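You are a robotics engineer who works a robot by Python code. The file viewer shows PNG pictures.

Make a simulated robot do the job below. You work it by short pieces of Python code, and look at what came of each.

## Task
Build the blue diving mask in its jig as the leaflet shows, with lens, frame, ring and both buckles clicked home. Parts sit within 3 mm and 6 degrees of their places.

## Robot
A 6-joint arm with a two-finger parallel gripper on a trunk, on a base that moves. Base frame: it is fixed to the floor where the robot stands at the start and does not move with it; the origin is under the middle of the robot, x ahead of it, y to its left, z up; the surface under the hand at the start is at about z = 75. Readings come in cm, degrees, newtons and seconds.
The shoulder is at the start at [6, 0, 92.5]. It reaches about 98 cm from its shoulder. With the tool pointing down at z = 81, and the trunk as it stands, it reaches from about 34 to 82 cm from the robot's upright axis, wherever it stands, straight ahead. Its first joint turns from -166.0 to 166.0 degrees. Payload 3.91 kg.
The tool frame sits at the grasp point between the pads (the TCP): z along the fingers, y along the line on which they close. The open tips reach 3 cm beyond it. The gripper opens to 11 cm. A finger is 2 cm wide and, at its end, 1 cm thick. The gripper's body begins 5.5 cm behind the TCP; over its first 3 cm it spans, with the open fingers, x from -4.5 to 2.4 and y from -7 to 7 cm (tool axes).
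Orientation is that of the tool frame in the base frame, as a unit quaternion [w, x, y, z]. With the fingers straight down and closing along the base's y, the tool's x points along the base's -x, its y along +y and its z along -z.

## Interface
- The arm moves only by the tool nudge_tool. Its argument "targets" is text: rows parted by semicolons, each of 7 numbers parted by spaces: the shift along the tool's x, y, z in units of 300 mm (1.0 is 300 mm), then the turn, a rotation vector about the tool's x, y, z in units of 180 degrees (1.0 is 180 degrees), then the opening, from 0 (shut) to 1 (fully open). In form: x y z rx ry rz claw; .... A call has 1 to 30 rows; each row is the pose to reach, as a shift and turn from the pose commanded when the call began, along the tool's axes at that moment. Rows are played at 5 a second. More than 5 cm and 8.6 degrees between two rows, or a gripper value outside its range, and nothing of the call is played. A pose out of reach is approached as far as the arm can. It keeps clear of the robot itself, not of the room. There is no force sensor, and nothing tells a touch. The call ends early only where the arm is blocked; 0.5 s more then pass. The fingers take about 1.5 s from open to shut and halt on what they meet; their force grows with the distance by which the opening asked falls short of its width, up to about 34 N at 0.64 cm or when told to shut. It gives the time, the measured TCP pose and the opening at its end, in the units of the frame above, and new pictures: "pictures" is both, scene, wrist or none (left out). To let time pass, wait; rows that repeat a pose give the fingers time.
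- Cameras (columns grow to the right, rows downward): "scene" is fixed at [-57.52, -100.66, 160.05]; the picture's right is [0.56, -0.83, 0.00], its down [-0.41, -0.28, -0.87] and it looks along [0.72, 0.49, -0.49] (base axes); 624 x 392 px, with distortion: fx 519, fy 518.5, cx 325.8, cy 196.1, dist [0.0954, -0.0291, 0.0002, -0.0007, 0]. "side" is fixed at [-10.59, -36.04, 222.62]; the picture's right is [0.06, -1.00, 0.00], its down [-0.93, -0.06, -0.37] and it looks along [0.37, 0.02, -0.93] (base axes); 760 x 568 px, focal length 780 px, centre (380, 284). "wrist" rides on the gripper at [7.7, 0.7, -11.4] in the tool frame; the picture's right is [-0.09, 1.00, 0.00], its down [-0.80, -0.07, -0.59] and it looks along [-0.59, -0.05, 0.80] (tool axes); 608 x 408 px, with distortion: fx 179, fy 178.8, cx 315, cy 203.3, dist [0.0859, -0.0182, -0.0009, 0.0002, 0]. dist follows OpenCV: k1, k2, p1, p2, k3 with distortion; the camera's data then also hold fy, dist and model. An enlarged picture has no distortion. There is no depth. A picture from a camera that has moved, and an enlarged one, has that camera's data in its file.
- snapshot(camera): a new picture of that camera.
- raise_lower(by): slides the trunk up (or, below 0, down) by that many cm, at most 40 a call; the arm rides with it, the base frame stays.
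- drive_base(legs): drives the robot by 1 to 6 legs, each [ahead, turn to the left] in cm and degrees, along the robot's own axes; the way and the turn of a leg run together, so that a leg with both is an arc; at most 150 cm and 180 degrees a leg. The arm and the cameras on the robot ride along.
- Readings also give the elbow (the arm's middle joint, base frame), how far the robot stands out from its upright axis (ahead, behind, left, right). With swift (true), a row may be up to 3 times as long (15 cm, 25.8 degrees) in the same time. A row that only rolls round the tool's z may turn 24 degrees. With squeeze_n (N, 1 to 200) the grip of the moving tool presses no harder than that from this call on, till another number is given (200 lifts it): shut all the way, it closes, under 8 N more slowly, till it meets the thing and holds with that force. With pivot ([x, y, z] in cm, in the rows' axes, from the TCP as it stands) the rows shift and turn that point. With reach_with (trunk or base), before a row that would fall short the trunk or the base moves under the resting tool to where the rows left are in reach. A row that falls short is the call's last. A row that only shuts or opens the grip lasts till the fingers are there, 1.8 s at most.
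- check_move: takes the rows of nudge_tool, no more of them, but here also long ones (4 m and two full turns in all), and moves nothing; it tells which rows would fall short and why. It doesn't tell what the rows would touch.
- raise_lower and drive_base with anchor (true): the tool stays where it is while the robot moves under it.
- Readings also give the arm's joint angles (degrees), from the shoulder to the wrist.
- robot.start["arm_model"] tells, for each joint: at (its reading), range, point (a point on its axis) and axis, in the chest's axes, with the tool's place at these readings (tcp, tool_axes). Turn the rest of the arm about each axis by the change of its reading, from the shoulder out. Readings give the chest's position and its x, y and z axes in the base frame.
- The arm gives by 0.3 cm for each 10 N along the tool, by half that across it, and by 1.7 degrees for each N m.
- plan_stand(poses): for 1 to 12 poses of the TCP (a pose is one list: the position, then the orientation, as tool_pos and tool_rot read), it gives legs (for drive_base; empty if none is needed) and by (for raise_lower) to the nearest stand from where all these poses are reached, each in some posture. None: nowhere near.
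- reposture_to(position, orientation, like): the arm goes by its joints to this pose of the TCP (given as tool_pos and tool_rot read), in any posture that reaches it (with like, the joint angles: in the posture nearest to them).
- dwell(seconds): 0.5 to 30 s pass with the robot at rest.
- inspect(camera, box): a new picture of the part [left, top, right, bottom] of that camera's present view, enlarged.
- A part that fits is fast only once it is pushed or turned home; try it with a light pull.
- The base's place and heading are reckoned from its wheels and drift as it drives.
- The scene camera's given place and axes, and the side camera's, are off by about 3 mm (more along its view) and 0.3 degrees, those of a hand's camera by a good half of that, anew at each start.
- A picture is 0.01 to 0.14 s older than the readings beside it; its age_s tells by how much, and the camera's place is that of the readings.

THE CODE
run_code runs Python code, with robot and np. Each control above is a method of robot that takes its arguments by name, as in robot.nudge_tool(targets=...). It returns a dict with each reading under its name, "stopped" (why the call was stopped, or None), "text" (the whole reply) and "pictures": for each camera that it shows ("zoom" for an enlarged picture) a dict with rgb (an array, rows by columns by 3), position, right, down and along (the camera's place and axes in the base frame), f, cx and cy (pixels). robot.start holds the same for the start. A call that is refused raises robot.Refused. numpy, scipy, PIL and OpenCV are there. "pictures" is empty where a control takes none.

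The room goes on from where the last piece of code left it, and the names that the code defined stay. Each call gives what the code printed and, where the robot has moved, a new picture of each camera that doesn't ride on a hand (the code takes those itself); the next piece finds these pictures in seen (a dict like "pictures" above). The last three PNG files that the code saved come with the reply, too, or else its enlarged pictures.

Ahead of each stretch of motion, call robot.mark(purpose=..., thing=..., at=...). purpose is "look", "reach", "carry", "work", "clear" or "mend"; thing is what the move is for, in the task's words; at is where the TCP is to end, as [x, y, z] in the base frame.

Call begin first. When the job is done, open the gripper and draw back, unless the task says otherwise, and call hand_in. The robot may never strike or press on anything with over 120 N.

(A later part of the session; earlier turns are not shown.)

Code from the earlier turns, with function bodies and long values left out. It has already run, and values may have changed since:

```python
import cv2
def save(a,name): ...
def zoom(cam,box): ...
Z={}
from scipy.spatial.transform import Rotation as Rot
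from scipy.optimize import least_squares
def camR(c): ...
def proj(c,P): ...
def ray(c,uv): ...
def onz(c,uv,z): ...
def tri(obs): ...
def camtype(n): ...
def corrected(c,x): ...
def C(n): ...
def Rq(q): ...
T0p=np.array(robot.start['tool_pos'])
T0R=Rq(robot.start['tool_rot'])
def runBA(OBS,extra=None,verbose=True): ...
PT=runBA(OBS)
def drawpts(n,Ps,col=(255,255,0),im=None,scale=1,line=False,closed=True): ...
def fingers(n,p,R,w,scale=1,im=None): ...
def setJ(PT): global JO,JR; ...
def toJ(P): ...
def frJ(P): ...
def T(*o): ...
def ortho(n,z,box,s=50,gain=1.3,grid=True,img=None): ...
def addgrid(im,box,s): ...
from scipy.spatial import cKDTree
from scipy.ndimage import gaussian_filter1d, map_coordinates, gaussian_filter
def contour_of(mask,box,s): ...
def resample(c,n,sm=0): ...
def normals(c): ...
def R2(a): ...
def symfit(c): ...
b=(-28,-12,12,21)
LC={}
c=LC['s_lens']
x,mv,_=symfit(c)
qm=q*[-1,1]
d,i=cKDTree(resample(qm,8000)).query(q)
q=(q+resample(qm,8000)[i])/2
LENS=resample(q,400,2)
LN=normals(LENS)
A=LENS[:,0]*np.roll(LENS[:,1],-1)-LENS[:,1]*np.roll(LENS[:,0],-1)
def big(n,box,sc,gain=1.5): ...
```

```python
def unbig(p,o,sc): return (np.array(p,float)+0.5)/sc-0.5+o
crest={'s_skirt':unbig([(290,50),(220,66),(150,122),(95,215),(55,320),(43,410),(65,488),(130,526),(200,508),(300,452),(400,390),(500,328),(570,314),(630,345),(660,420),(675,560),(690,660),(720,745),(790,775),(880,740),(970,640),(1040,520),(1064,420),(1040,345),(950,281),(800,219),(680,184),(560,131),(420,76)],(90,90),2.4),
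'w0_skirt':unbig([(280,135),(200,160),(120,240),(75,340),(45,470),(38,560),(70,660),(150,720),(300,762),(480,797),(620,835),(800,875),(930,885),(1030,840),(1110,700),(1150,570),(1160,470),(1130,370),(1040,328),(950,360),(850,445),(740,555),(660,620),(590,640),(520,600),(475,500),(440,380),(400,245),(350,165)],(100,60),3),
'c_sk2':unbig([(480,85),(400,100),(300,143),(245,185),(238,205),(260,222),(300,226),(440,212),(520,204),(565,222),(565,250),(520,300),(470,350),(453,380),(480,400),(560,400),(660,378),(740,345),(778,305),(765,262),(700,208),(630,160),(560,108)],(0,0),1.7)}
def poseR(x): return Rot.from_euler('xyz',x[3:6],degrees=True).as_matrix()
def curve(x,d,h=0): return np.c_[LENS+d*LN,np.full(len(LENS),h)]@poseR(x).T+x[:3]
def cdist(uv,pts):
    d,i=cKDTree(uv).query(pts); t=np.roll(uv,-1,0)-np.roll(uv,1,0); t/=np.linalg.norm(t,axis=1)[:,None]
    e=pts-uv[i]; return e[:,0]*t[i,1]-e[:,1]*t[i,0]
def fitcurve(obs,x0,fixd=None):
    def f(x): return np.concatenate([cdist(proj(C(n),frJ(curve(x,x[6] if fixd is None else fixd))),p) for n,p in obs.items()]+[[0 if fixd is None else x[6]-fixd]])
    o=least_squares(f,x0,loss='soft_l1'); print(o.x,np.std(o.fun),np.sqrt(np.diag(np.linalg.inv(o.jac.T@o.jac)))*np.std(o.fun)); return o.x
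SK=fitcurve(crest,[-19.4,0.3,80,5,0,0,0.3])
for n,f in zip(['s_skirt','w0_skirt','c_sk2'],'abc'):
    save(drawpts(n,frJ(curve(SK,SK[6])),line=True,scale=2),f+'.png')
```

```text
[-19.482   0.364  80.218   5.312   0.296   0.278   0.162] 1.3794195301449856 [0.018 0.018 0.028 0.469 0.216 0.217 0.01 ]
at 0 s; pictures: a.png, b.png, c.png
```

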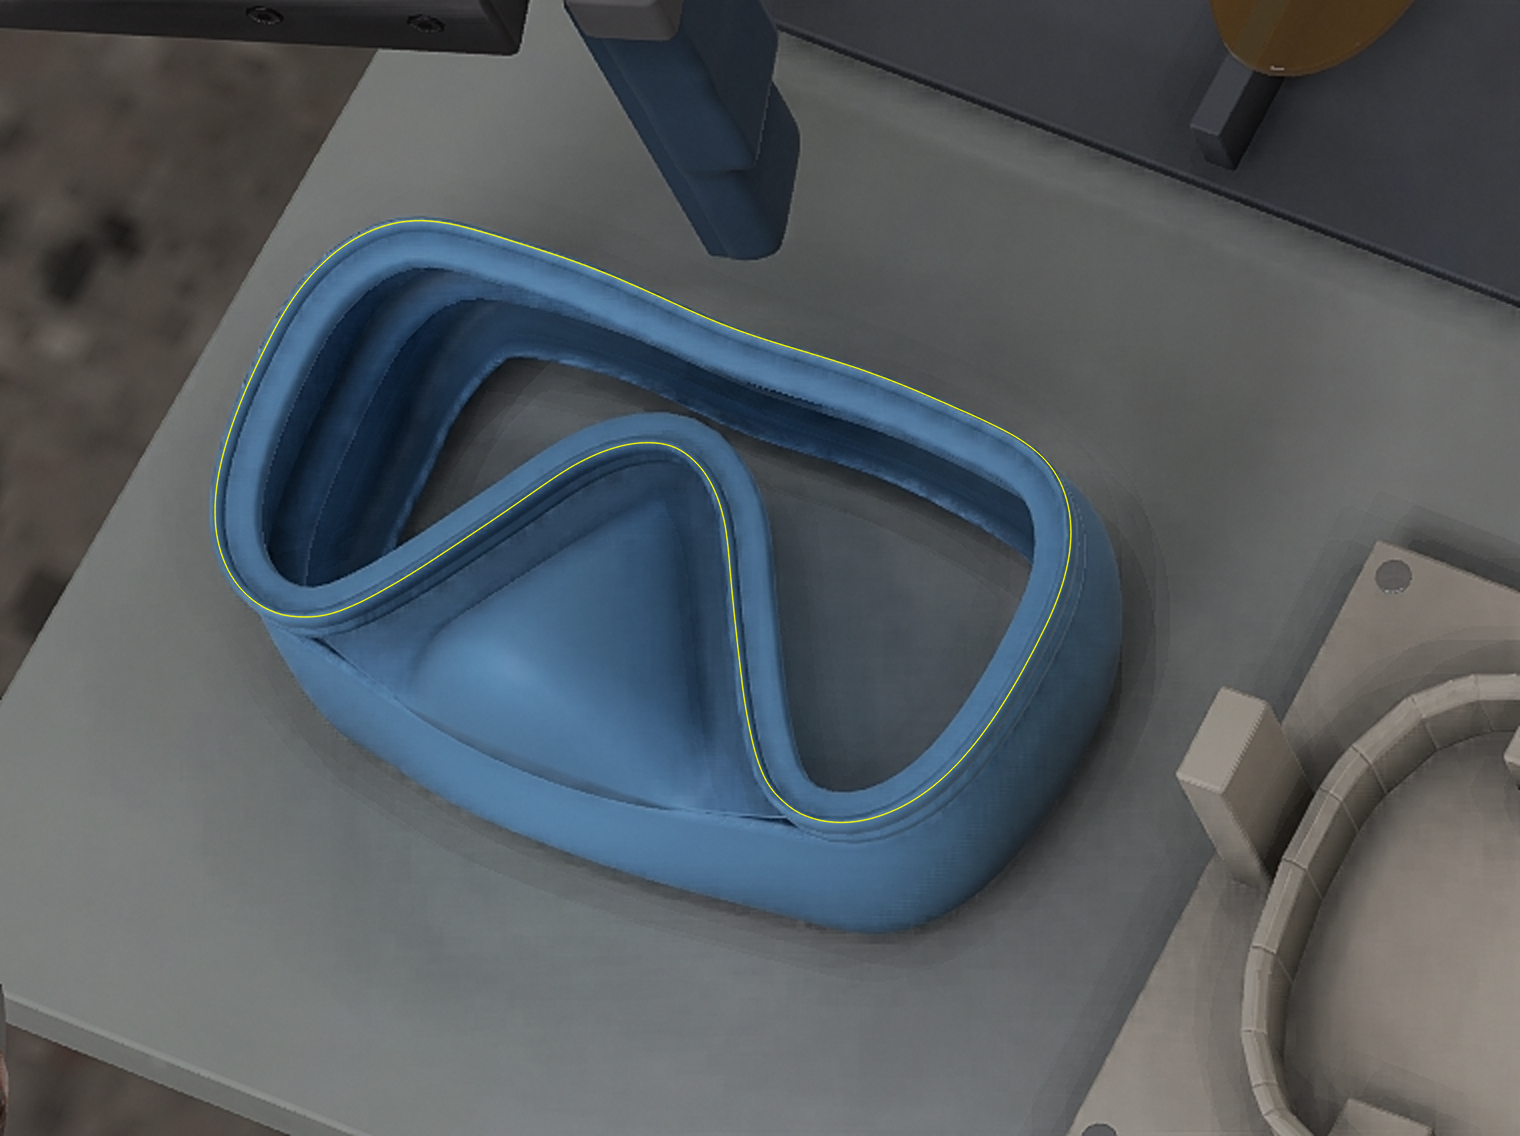

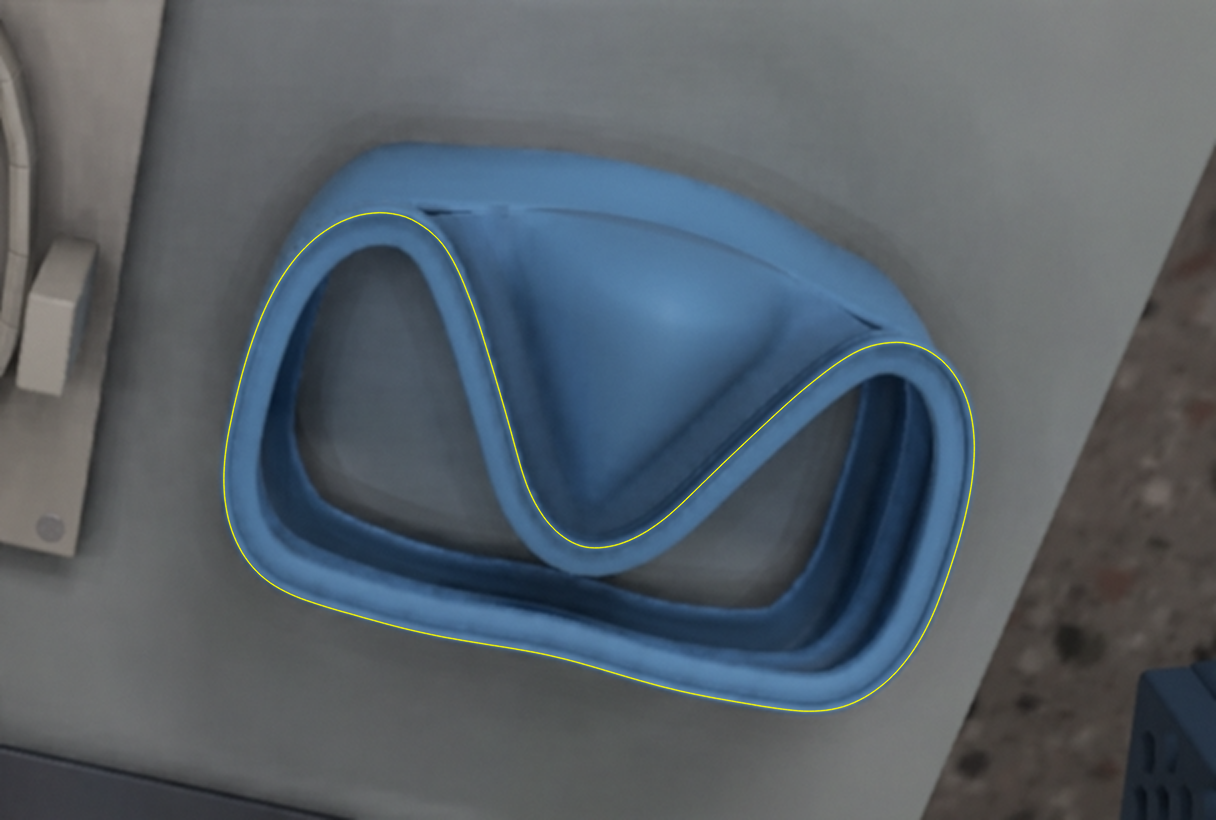

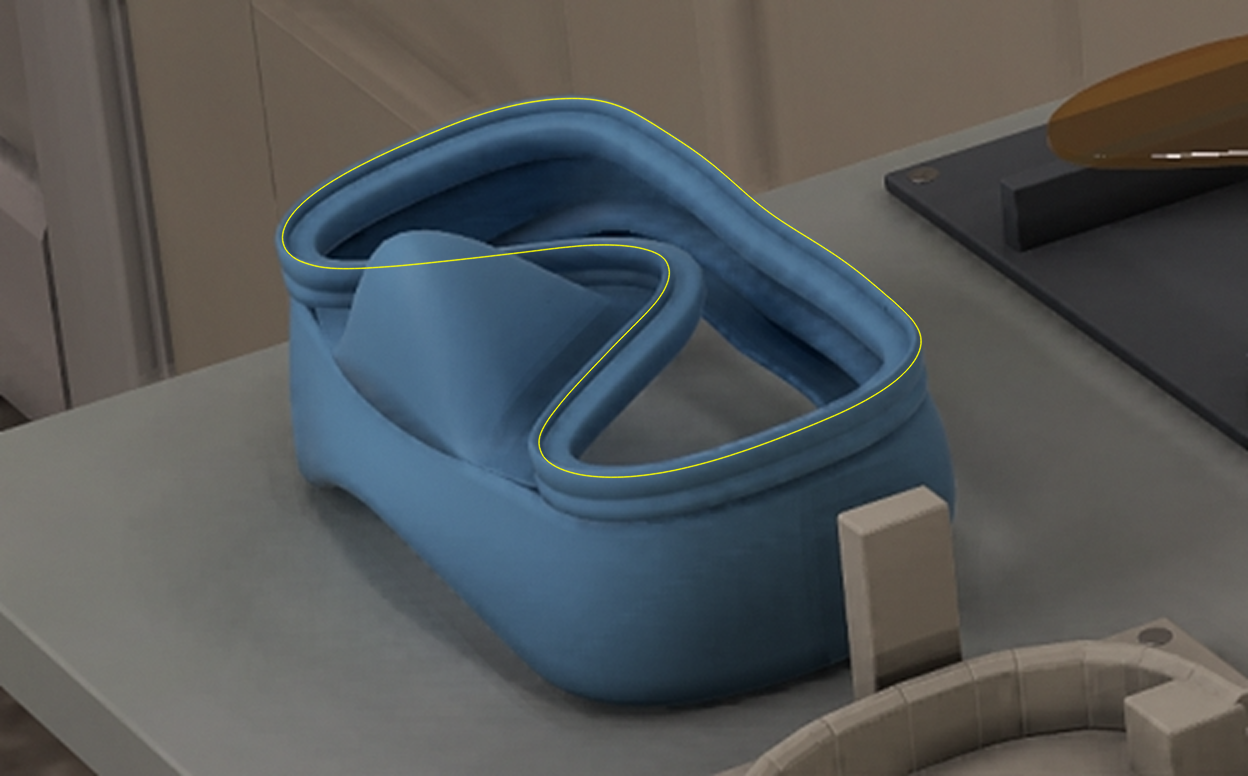

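```python
def toS(Pj,x=None):
    x=SK if x is None else x; return (np.array(Pj)-x[:3])@poseR(x)
def onplaneS(n,uv,ax,val,x=None):
    x=SK if x is None else x
    c=C(n); p=toS(toJ(c['position']),x); d=ray(c,uv)@JR@poseR(x)
    return p+d*((val-p[ax])/d[:,ax])[:,None]
print('nose sil',onplaneS('c_sk2',unbig([(515,256),(480,240),(440,219),(400,203),(360,196),(330,203),(310,232),(295,275),(285,303)],(0,0),1.7),0,0))
# lower edge of nose bump (crease) in both views, at the symmetry plane
print('crease side',onplaneS('s_skirt',unbig([(360,688),(400,705),(440,719),(480,731)],(90,90),2.4),2,-1.0))
print('crease wrist',onplaneS('w0_skirt',unbig([(600,140),(680,156),(760,181)],(100,60),3),2,-1.0))
print('crease scene',onplaneS('c_sk2',unbig([(290,315),(310,345),(340,367),(380,385),(450,415)],(0,0),1.7),2,-1.0))
print('apex',toS(T(('s_skirt',unbig((578,388),(90,90),2.4)),('w0_skirt',unbig((592,572),(100,60),3)),('c_sk2',unbig((517,257),(0,0),1.7)))[0]))
for zz in (-2,-2.5,-3,-3.5):
    print(zz,'side sil',onplaneS('s_skirt',unbig([(400,775),(450,797),(500,817)],(90,90),2.4),2,zz)[:,:2].ravel(),'w',onplaneS('w0_skirt',unbig([(600,52),(680,72),(760,98)],(100,60),3),2,zz)[:,:2].ravel())
for vv in (-4.6,-5.0):
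    print('lower edge',onplaneS('c_sk2',unbig([(262,412),(290,416),(320,438),(360,472),(400,511),(440,556),(480,588)],(0,0),1.7),1,vv))
print('right sil',[onplaneS('s_skirt',unbig([(1130,540),(1118,620),(1070,730),(1000,820),(900,890),(840,903)],(90,90),2.4),2,zz)[:,:2] for zz in (-4,-4.7)])
# frame and ring outlines
b=(-11,9,11.5,21.8)
im=ortho('s_frame',77.7,b,s=60,gain=1.4)
save(im,'a.png')
save(big('c_frame',(70,30,340,200),4.5),'b.png')
save(big('s_frame',(330,190,640,460),4),'c.png')
```

```text
nose sil [[ 0.     0.092 -0.454]
 [ 0.    -0.627  0.257]
 [ 0.    -1.428  1.125]
 [ 0.    -2.245  1.87 ]
 [ 0.    -3.097  2.403]
 [ 0.    -3.79   2.521]
 [ 0.    -4.367  2.046]
 [ 0.    -4.903  1.205]
 [ 0.    -5.257  0.659]]
crease side [[-1.053 -4.54  -1.   ]
 [-0.415 -4.561 -1.   ]
 [ 0.204 -4.543 -1.   ]
 [ 0.808 -4.498 -1.   ]]
crease wrist [[ 1.26  -4.483 -1.   ]
 [ 0.228 -4.532 -1.   ]
 [-0.843 -4.481 -1.   ]]
crease scene [[-2.189 -4.356 -1.   ]
 [-0.739 -4.625 -1.   ]
 [ 0.551 -4.577 -1.   ]
 [ 1.835 -4.293 -1.   ]
 [ 4.002 -3.773 -1.   ]]
apex [-0.07   0.413 -0.584]
-2 side sil [-0.391 -5.314  0.414 -5.35   1.206 -5.36 ] w [ 1.406 -5.367  0.351 -5.375 -0.733 -5.316]
-2.5 side sil [-0.609 -5.231  0.199 -5.267  0.993 -5.276] w [ 1.336 -5.327  0.27  -5.335 -0.826 -5.276]
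-3 side sil [-0.828 -5.147 -0.017 -5.183  0.78  -5.193] w [ 1.267 -5.288  0.188 -5.296 -0.919 -5.236]
-3.5 side sil [-1.046 -5.063 -0.232 -5.099  0.567 -5.109] w [ 1.197 -5.248  0.107 -5.257 -1.013 -5.196]
lower edge [[-4.45  -4.6   -4.409]
 [-2.86  -4.6   -3.788]
 [-1.411 -4.6   -3.694]
 [ 0.436 -4.6   -3.717]
 [ 2.197 -4.6   -3.896]
 [ 3.865 -4.6   -4.26 ]
 [ 5.663 -4.6   -4.216]]
lower edge [[-3.399 -5.    -3.753]
 [-1.821 -5.    -3.137]
 [-0.383 -5.    -3.044]
 [ 1.452 -5.    -3.066]
 [ 3.199 -5.    -3.244]
 [ 4.855 -5.    -3.605]
 [ 6.64  -5.    -3.562]]
right sil [array([[ 6.982,  1.971],
       [ 7.339,  0.819],
       [ 7.407, -0.918],
       [ 7.053, -2.49 ],
       [ 6.171, -3.942],
       [ 5.456, -4.424]]), array([[ 6.715,  2.12 ],
       [ 7.074,  0.964],
       [ 7.142, -0.782],
       [ 6.786, -2.361],
       [ 5.9  , -3.82 ],
       [ 5.182, -4.304]])]
at 0 s; pictures: a.png, b.png, c.png
```

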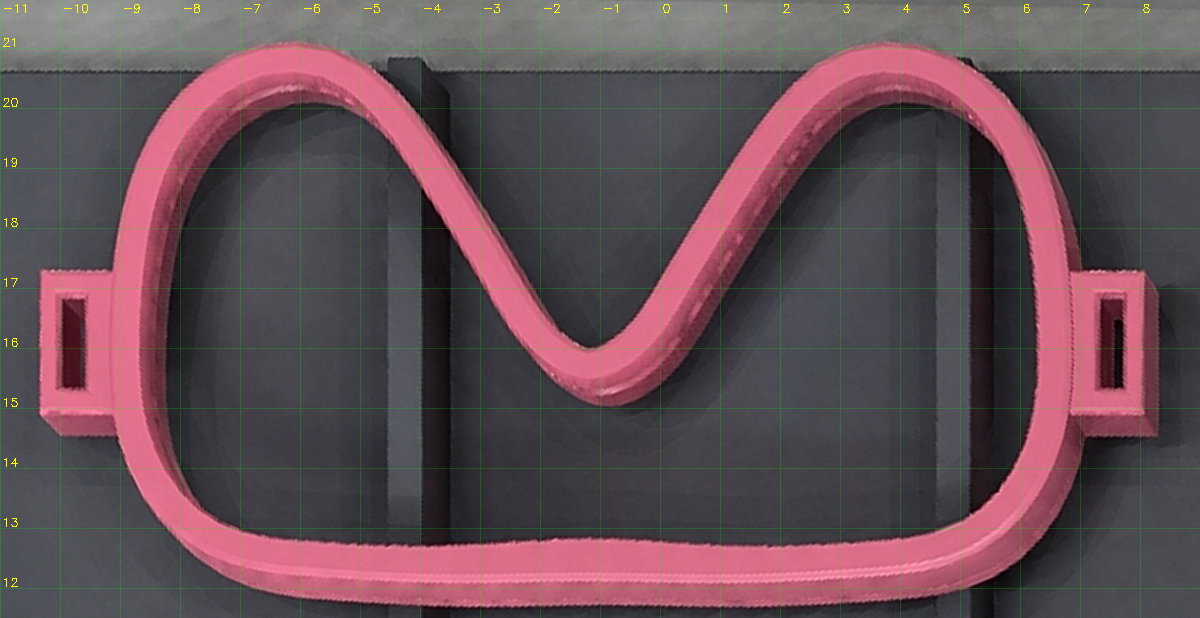

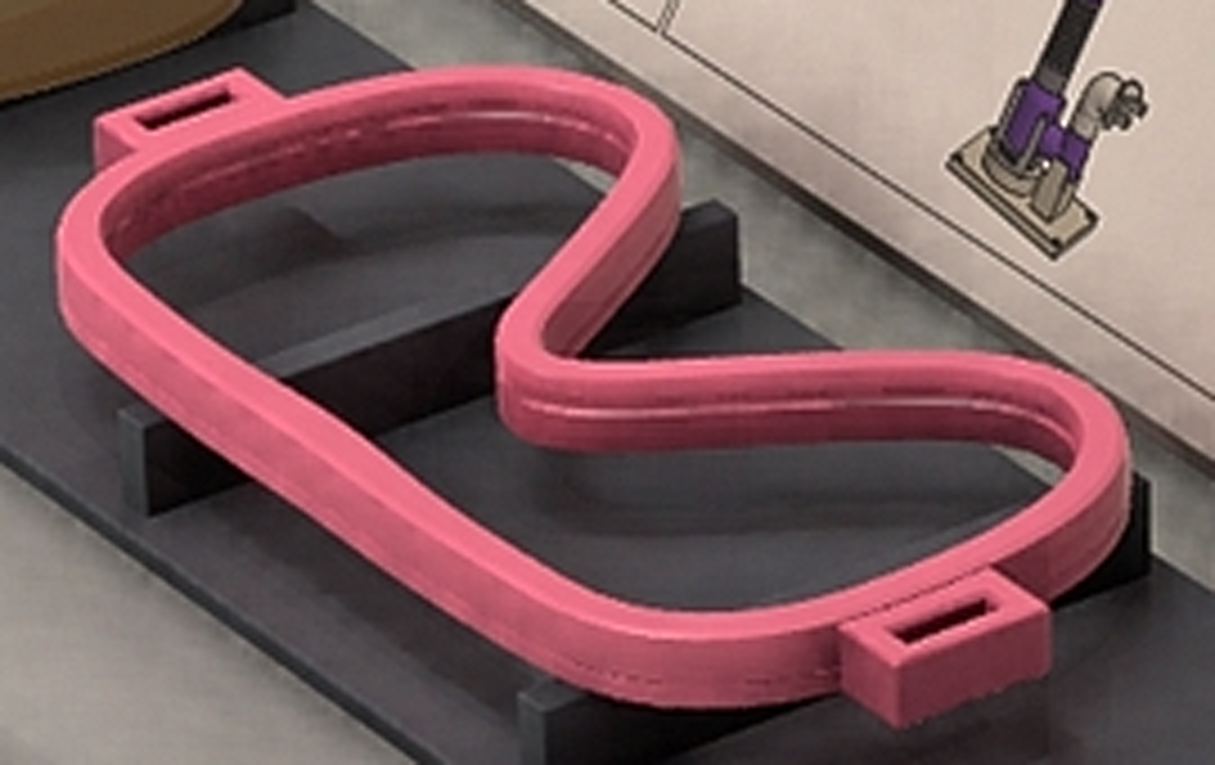

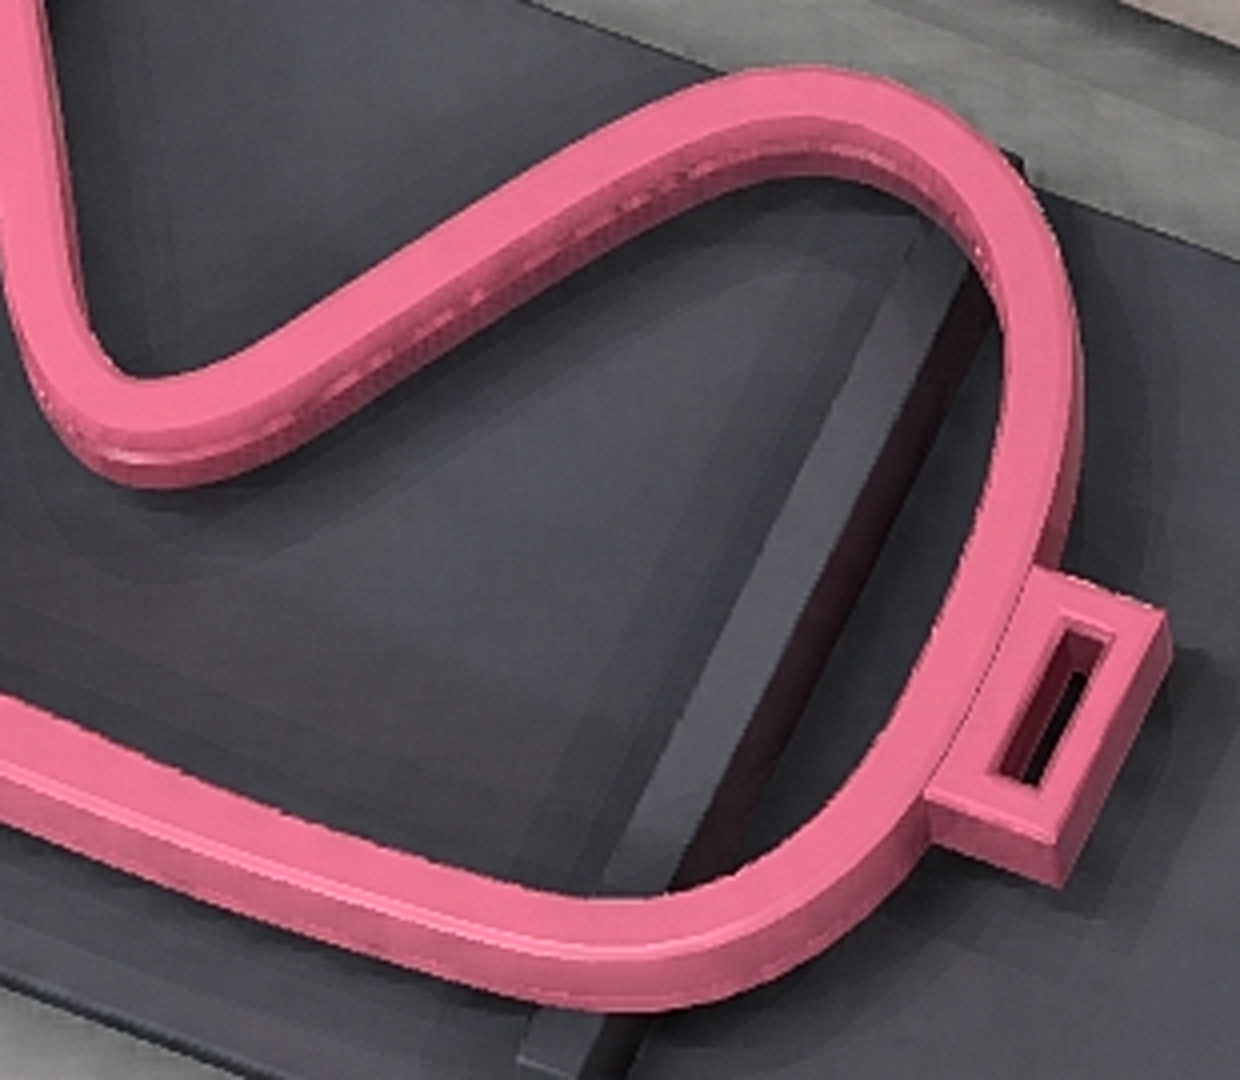

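```python
FL=np.diag([1.,-1,-1])
def stR(s): return JR@Rot.from_euler('x',s[3],degrees=True).as_matrix()@Rot.from_euler('y',s[4],degrees=True).as_matrix()@Rot.from_euler('z',s[5],degrees=True).as_matrix()@FL
def toState(p,R,w,psi_hint):
    a=Rot.from_matrix(JR.T@R@FL).as_euler('XYZ',degrees=True); a[2]+=360*np.round((psi_hint-a[2])/360)
    return np.r_[toJ(p),a,w]
CMD={'p':T0p.copy(),'R':T0R.copy(),'w':11.0,'psi':-71.44}
def cur(): return toState(CMD['p'],CMD['R'],CMD['w'],CMD['psi'])
def meas(r): return toState(np.array(r['tool_pos']),Rq(r['tool_rot']),r['grip_width'],CMD['psi'])
def rowsof(states):
    out=[]
    for s in states:
        d=CMD['R'].T@(frJ(s[:3])-CMD['p'])/30; rv=Rot.from_matrix(CMD['R'].T@stR(s)).as_rotvec()/np.pi
        out.append(' '.join('%.6f'%x for x in np.r_[d,rv,np.clip(s[6]/11,0,1)]))
    return '; '.join(out)
def path(wps,step=4.0,rstep=8.0,blend=3.0,ease=2.5,start=None,endstep=None):
    W=[cur() if start is None else np.array(start,float)]+[np.array(w,float) for w in wps]; pts=[W[0]]
    def seg(a,b): return [a+(b-a)*t for t in np.linspace(0,1,60)[1:]]
    for i in range(1,len(W)-1):
        la=np.linalg.norm(W[i][:3]-W[i-1][:3])+1e-6; lb=np.linalg.norm(W[i+1][:3]-W[i][:3])+1e-6
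        bl=blend[i-1] if hasattr(blend,'__len__') else blend
        a=W[i]+(W[i-1]-W[i])*min(bl/la,0.5 if i>1 else 0.8); b=W[i]+(W[i+1]-W[i])*min(bl/lb,0.5 if i<len(W)-2 else 0.8)
        pts+=seg(pts[-1],a); pts+=[(1-t)**2*a+2*t*(1-t)*W[i]+t*t*b for t in np.linspace(0,1,60)[1:]]
    pts+=seg(pts[-1],W[-1]); pts=np.array(pts); d=np.diff(pts,axis=0)
    cost=np.maximum(np.linalg.norm(d[:,:3],axis=1)/step,np.linalg.norm(d[:,3:6],axis=1)/rstep)+1e-9
    L=np.r_[0,np.cumsum(cost)]; n=1
    while True:
        k=np.arange(n)+0.5; v=np.minimum(1,np.minimum(k/ease,(n-k)/ease))
        if v.sum()>=L[-1]: break
        n+=1
    t=np.cumsum(v)/v.sum()*L[-1]
    return np.array([np.interp(t,L,pts[:,j]) for j in range(7)]).T
LOG=[]
def play(states,**kw):
    global last
    states=np.atleast_2d(np.array(states,float))
    for i in range(0,len(states),30):
        ch=states[i:i+30]
        r=robot.nudge_tool(targets=rowsof(ch),**kw); s=ch[-1]
        CMD.update(p=frJ(s[:3]),R=stR(s),w=s[6],psi=s[5]); last=r; LOG.append((s,r))
        print('t',r['time'],'rows',len(ch),'stopped',r['stopped'],'\n cmd',s,'\n got',meas(r),r['joint angles'],r['chest position'])
        if r['stopped']: print(r['text']); break
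    return r
def mark(purpose,thing,s): robot.mark(purpose=purpose,thing=thing,at=[round(float(x),2) for x in frJ(s[:3])])
print('leaflet',T(('s_lens',(490,135)),('w0_lens',(261,325))), T(('s_ring',(546,154)),('w0_ring',(282,321))))
Z['s_full']=robot.start['pictures']['side']; Z['c_lf']=zoom('scene',[270,85,420,225])
save(Z['c_lf']['rgb'],'a.png')
def skirt_state(x,local,w,psi=0):
    p=x[:3]+poseR(x)@np.array(local,float); return np.r_[p,x[3],x[4],x[5]+psi,w]
SK[4]=0.1
g=skirt_state(SK,(0,-0.72,0.5),11); h=skirt_state(SK,(0,-0.72,6.5),11); print(g,h)
tests=[h,g,[0,-0.85,81.5,0,0,0,9],[-20,19,79.6,0,0,0,4],[0,2.2,84,0,0,0,2],[4,16.6,80,0,0,0,10],[4,5,90,0,0,-90,10],[-5,0,83,0,0,-180,10],[19.4,19,79.7,0,0,-180,4],[22,0,80.5,0,0,-180,4],[9,0.4,84,0,0,-180,2],[0,0,90,0,0,-90,2],[-9,0.4,84,0,0,0,2]]
print(robot.check_move(targets=rowsof(np.array(tests,float)))['text'])
```

```text
leaflet (array([-19.252,  24.127,  75.054]), array([0.041, 0.041])) (array([22.865, 23.465, 75.198]), array([0.025, 0.025]))
[-19.478  -0.399  80.649   5.312   0.1     0.278  11.   ] [-19.465  -0.955  86.623   5.312   0.1     0.278  11.   ]
every row is in reach
at 0 s; pictures: scene, side, a.png
```

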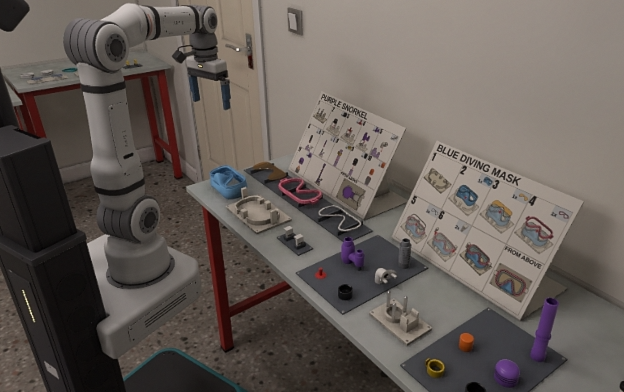

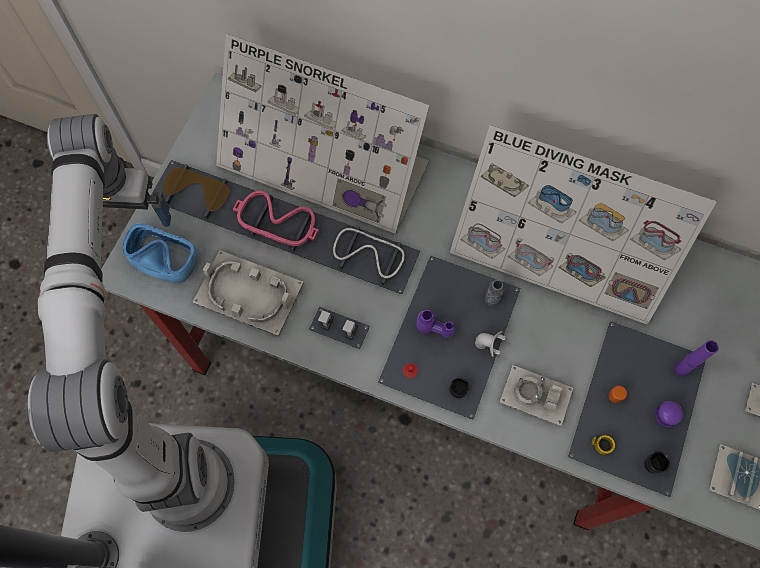

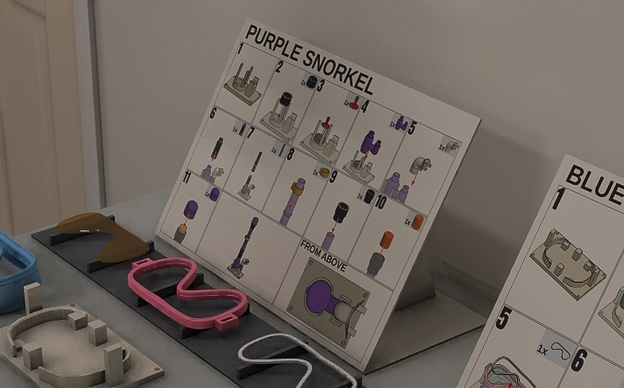

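```python
print('leaflet top',T(('s_full',(226,35)),('c_lf',(247,18))),T(('s_full',(429,105)),('c_lf',(481,118))))
h=skirt_state(SK,(0,-0.72,6.5),11); h2=skirt_state(SK,(0,-0.72,12),11)
mark('reach','skirt',skirt_state(SK,(0,-0.72,0.5),11))
P=path([h2,h],blend=4); print(len(P))
r=play(P,pictures='wrist')
POSE={}
def grab(name,cam,box):
    r=robot.inspect(camera=cam,box=box); Z[name]=r['pictures']['zoom']; POSE[name]=(np.array(last['tool_pos']),Rq(last['tool_rot']),last['grip_width']); return Z[name]
save(r['pictures']['wrist']['rgb'],'w.png'); print(r['text'])
```

```text
leaflet top (array([-18.786,  38.851, 101.335]), array([0.069, 0.069])) (array([ 23.072,  38.34 , 101.562]), array([0.043, 0.043]))
13
t 3.1 rows 13 stopped None 
 cmd [-19.465  -0.955  86.623   5.312   0.1     0.278  11.   ] 
 got [-19.578  -1.065  86.58    4.959  -0.151   0.566  11.   ] [-17.6, 16.3, 0.0, 117.4, -4.6, 42.3, -51.1] [-0.12, 0.02, 92.52]
time: 3.1
tool_pos: [49.9, 12.84, 86.58]
tool_rot: [0.024, -0.587, 0.808, -0.036]
grip_width: 11.0
joint angles: [-17.6, 16.3, 0.0, 117.4, -4.6, 42.3, -51.1]
elbow: [20.07, 4.19, 129.69]
joints allow a turn about the tool's z of: [220.0, -120.0]
trunk travel left (down, up): [-35.0, 26.0]
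robot x, y, heading: [0.07, -0.62, 0.2]
stands out: [56.9, 26.0, 26.3, 26.3]
chest position: [-0.12, 0.02, 92.52]
chest axes: [[1.0, 0.0, 0.0], [0.0, 1.0, 0.0], [0.0, 0.0, 1.0]]
at 3 s; pictures: scene, side, w.png
```

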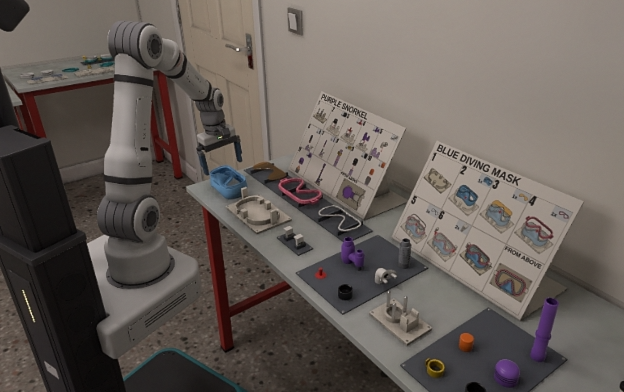

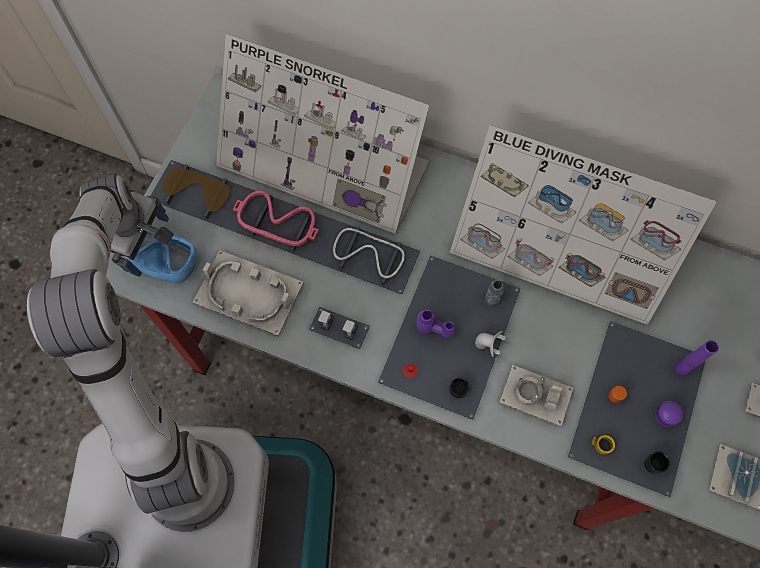

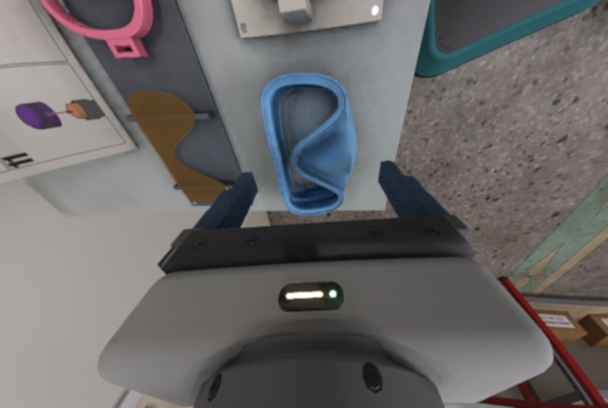

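```python
r=robot.inspect(camera='wrist',box=[220,0,400,120]); print({k:v for k,v in r.items() if k!='pictures'}); Z['w1_jig']=r['pictures']['zoom']
grab('w1_skirt','wrist',[200,65,430,220]); grab('c1_fing','scene',[175,120,279,205]); grab('w1_lens','wrist',[100,80,260,215])
def handeye(c,p,R): return (np.array(c['position'])-p)@R, R.T@camR(c)
a=handeye(Z['w0_jig'],T0p,T0R); bb=handeye(Z['w1_jig'],*POSE['w1_skirt'][:2]); print(a,bb,np.degrees(Rot.from_matrix(a[1].T@bb[1]).as_rotvec()))
im=drawpts('w1_jig',np.array([PT['Jfl'],PT['Jnl']]),scale=2); save(im,'a.png')
im=drawpts('w1_skirt',frJ(curve(SK,SK[6])),line=True,scale=2); save(fingers('w1_skirt',*POSE['w1_skirt'],scale=2,im=im),'b.png')
save(fingers('c1_fing',*POSE['c1_fing'],scale=2),'c.png')
```

```text
{'stopped': None, 'text': '3.50 times; it has an f, cx and cy of its own', '3.50 times; it has an f, cx and cy of its own': ''}
(array([  7.63,   0.77, -11.46]), array([[-0.089, -0.801, -0.592],
       [ 0.996, -0.071, -0.053],
       [ 0.001, -0.595,  0.804]])) (array([  7.628,   0.846, -11.459]), array([[-0.09 , -0.799, -0.594],
       [ 0.996, -0.07 , -0.057],
       [ 0.004, -0.597,  0.802]])) [-0.133 -0.179 -0.053]
at 3 s; pictures: a.png, b.png, c.png
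```

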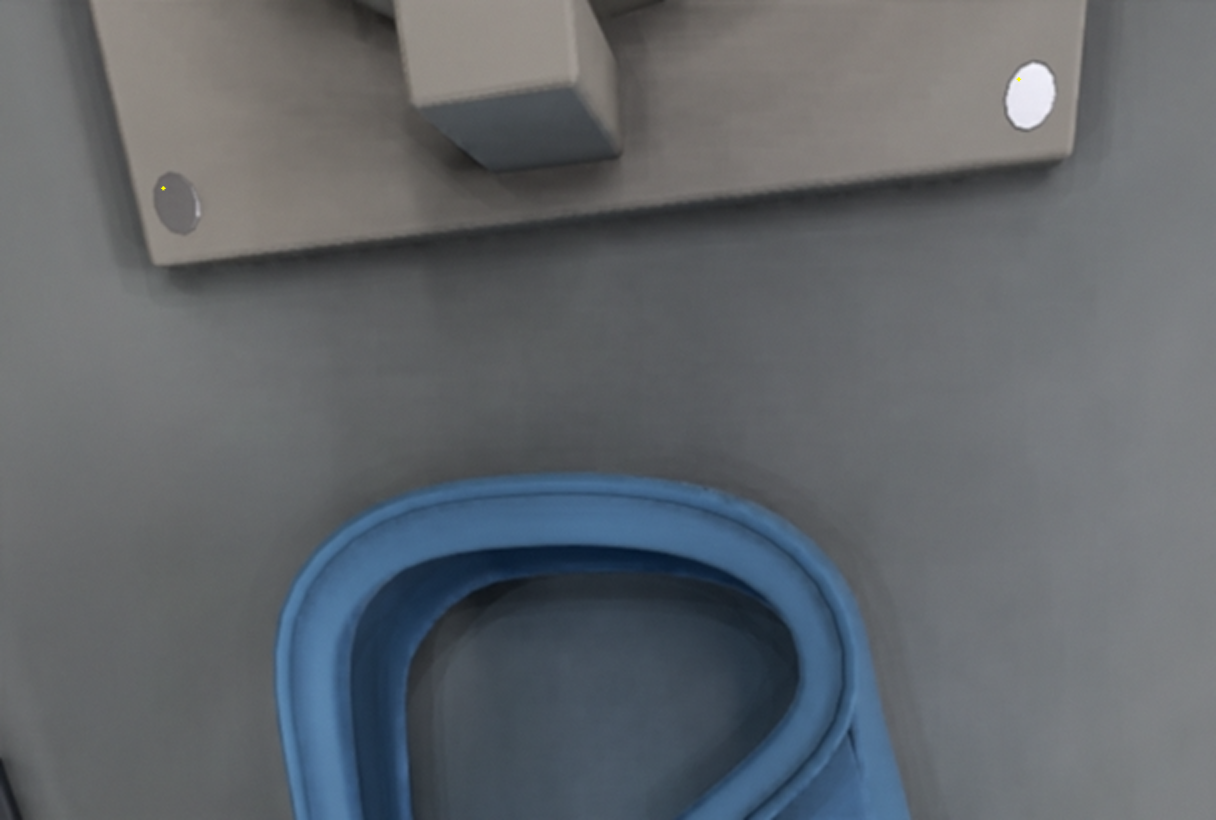

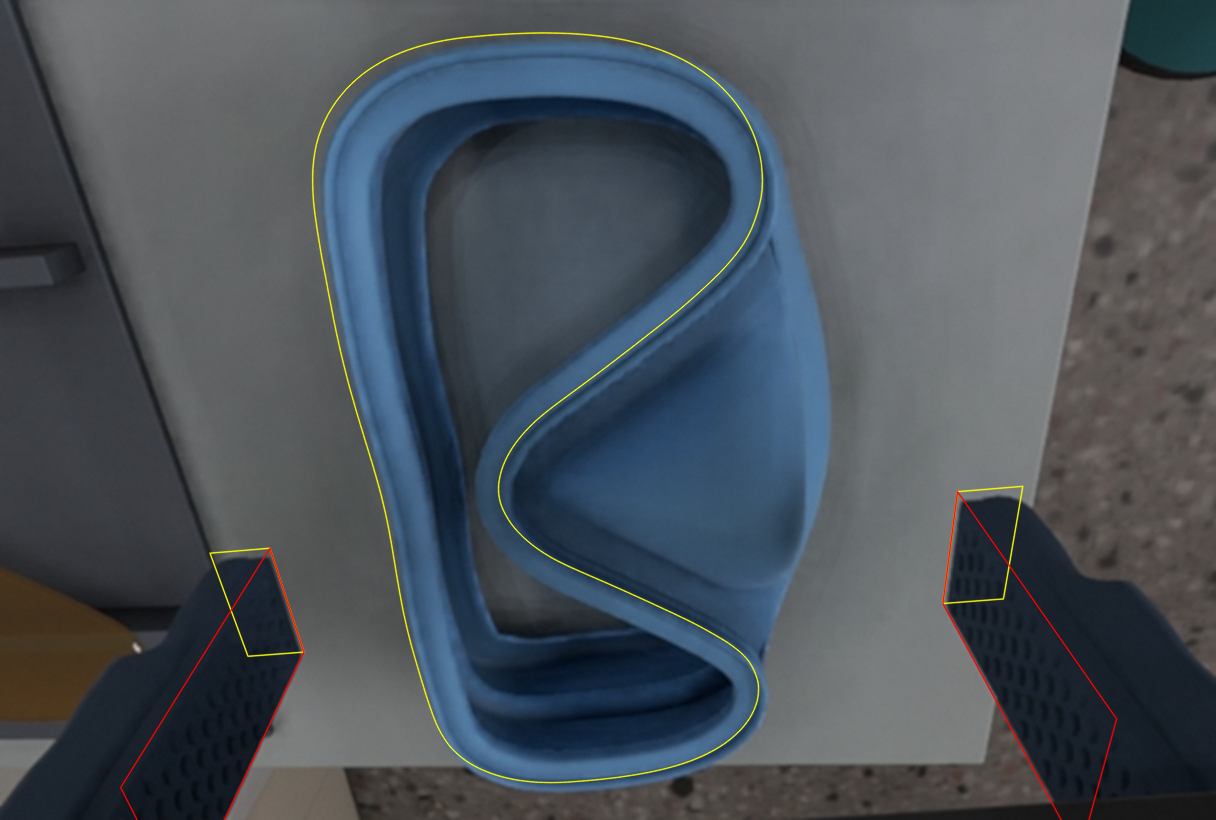

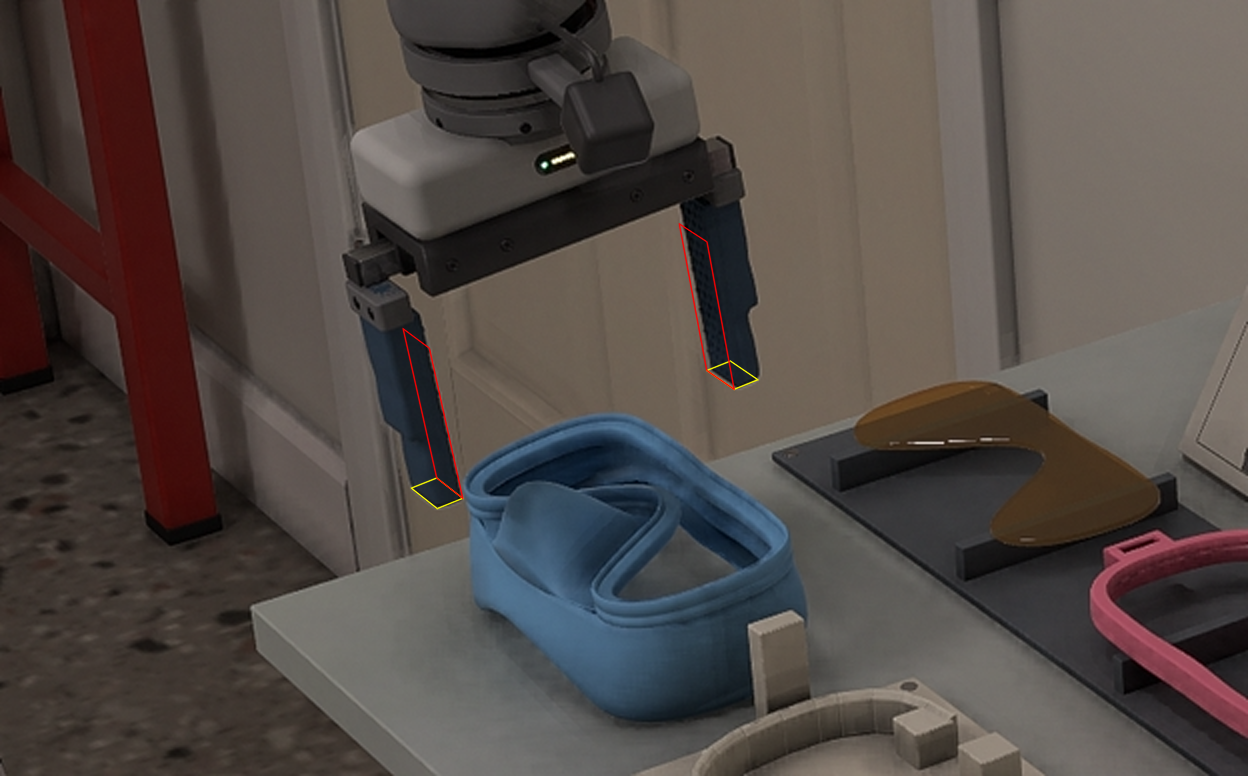

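```python
c=last['pictures']['wrist']; print({k:v for k,v in c.items() if k!='rgb'}); print(handeye(c,np.array(last['tool_pos']),Rq(last['tool_rot'])))
for n in ['w1_jig','w1_skirt','w1_lens']: print({k:v for k,v in Z[n].items() if k!='rgb'})
r=robot.snapshot(camera='wrist'); print({k:v for k,v in r.items() if k!='pictures'}); print({k:v for k,v in r['pictures']['wrist'].items() if k!='rgb'})
r=robot.check_move(targets='0 0 0 0 0 0 1'); print({k:v for k,v in r.items() if k!='pictures'})
save(big('w1_lens',(0,0,608,410),2),'a.png')
```

```text
{'position': array([45.81,  6.19, 97.95]), 'right': array([-0.915,  0.392, -0.09 ]), 'down': array([0.265, 0.757, 0.598]), 'along': array([ 0.302,  0.523, -0.797]), 'f': 179.0, 'cx': 315.0, 'cy': 203.3, 'fy': 178.8, 'dist': array([ 0.086, -0.018, -0.001,  0.   ,  0.   ]), 'model': 'radial', 'age_s': 0.039}
(array([  7.628,   0.846, -11.459]), array([[-0.09 , -0.799, -0.594],
       [ 0.996, -0.07 , -0.057],
       [ 0.004, -0.597,  0.802]]))
{'position': array([45.81,  6.19, 97.95]), 'right': array([-0.915,  0.392, -0.09 ]), 'down': array([0.265, 0.757, 0.598]), 'along': array([ 0.302,  0.523, -0.797]), 'f': 626.0, 'cx': 320.5, 'cy': 675.8, 'age_s': 0.039}
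{'position': array([45.81,  6.19, 97.95]), 'right': array([-0.915,  0.392, -0.09 ]), 'down': array([0.265, 0.757, 0.598]), 'along': array([ 0.302,  0.523, -0.797]), 'f': 487.8, 'cx': 304.0, 'cy': 362.6, 'age_s': 0.039}
{'position': array([45.81,  6.19, 97.95]), 'right': array([-0.915,  0.392, -0.09 ]), 'down': array([0.265, 0.757, 0.598]), 'along': array([ 0.302,  0.523, -0.797]), 'f': 563.5, 'cx': 701.0, 'cy': 372.9, 'age_s': 0.039}
{'stopped': None, 'text': 'taken', 'taken': ''}
{'position': array([45.81,  6.19, 97.95]), 'right': array([-0.915,  0.392, -0.09 ]), 'down': array([0.265, 0.757, 0.598]), 'along': array([ 0.302,  0.523, -0.797]), 'f': 179.0, 'cx': 315.0, 'cy': 203.3, 'fy': 178.8, 'dist': array([ 0.086, -0.018, -0.001,  0.   ,  0.   ]), 'model': 'radial', 'age_s': 0.039}
{'stopped': None, 'text': 'every row is in reach', 'every row is in reach': ''}
at 3 s; pictures: scene, side, a.png
```

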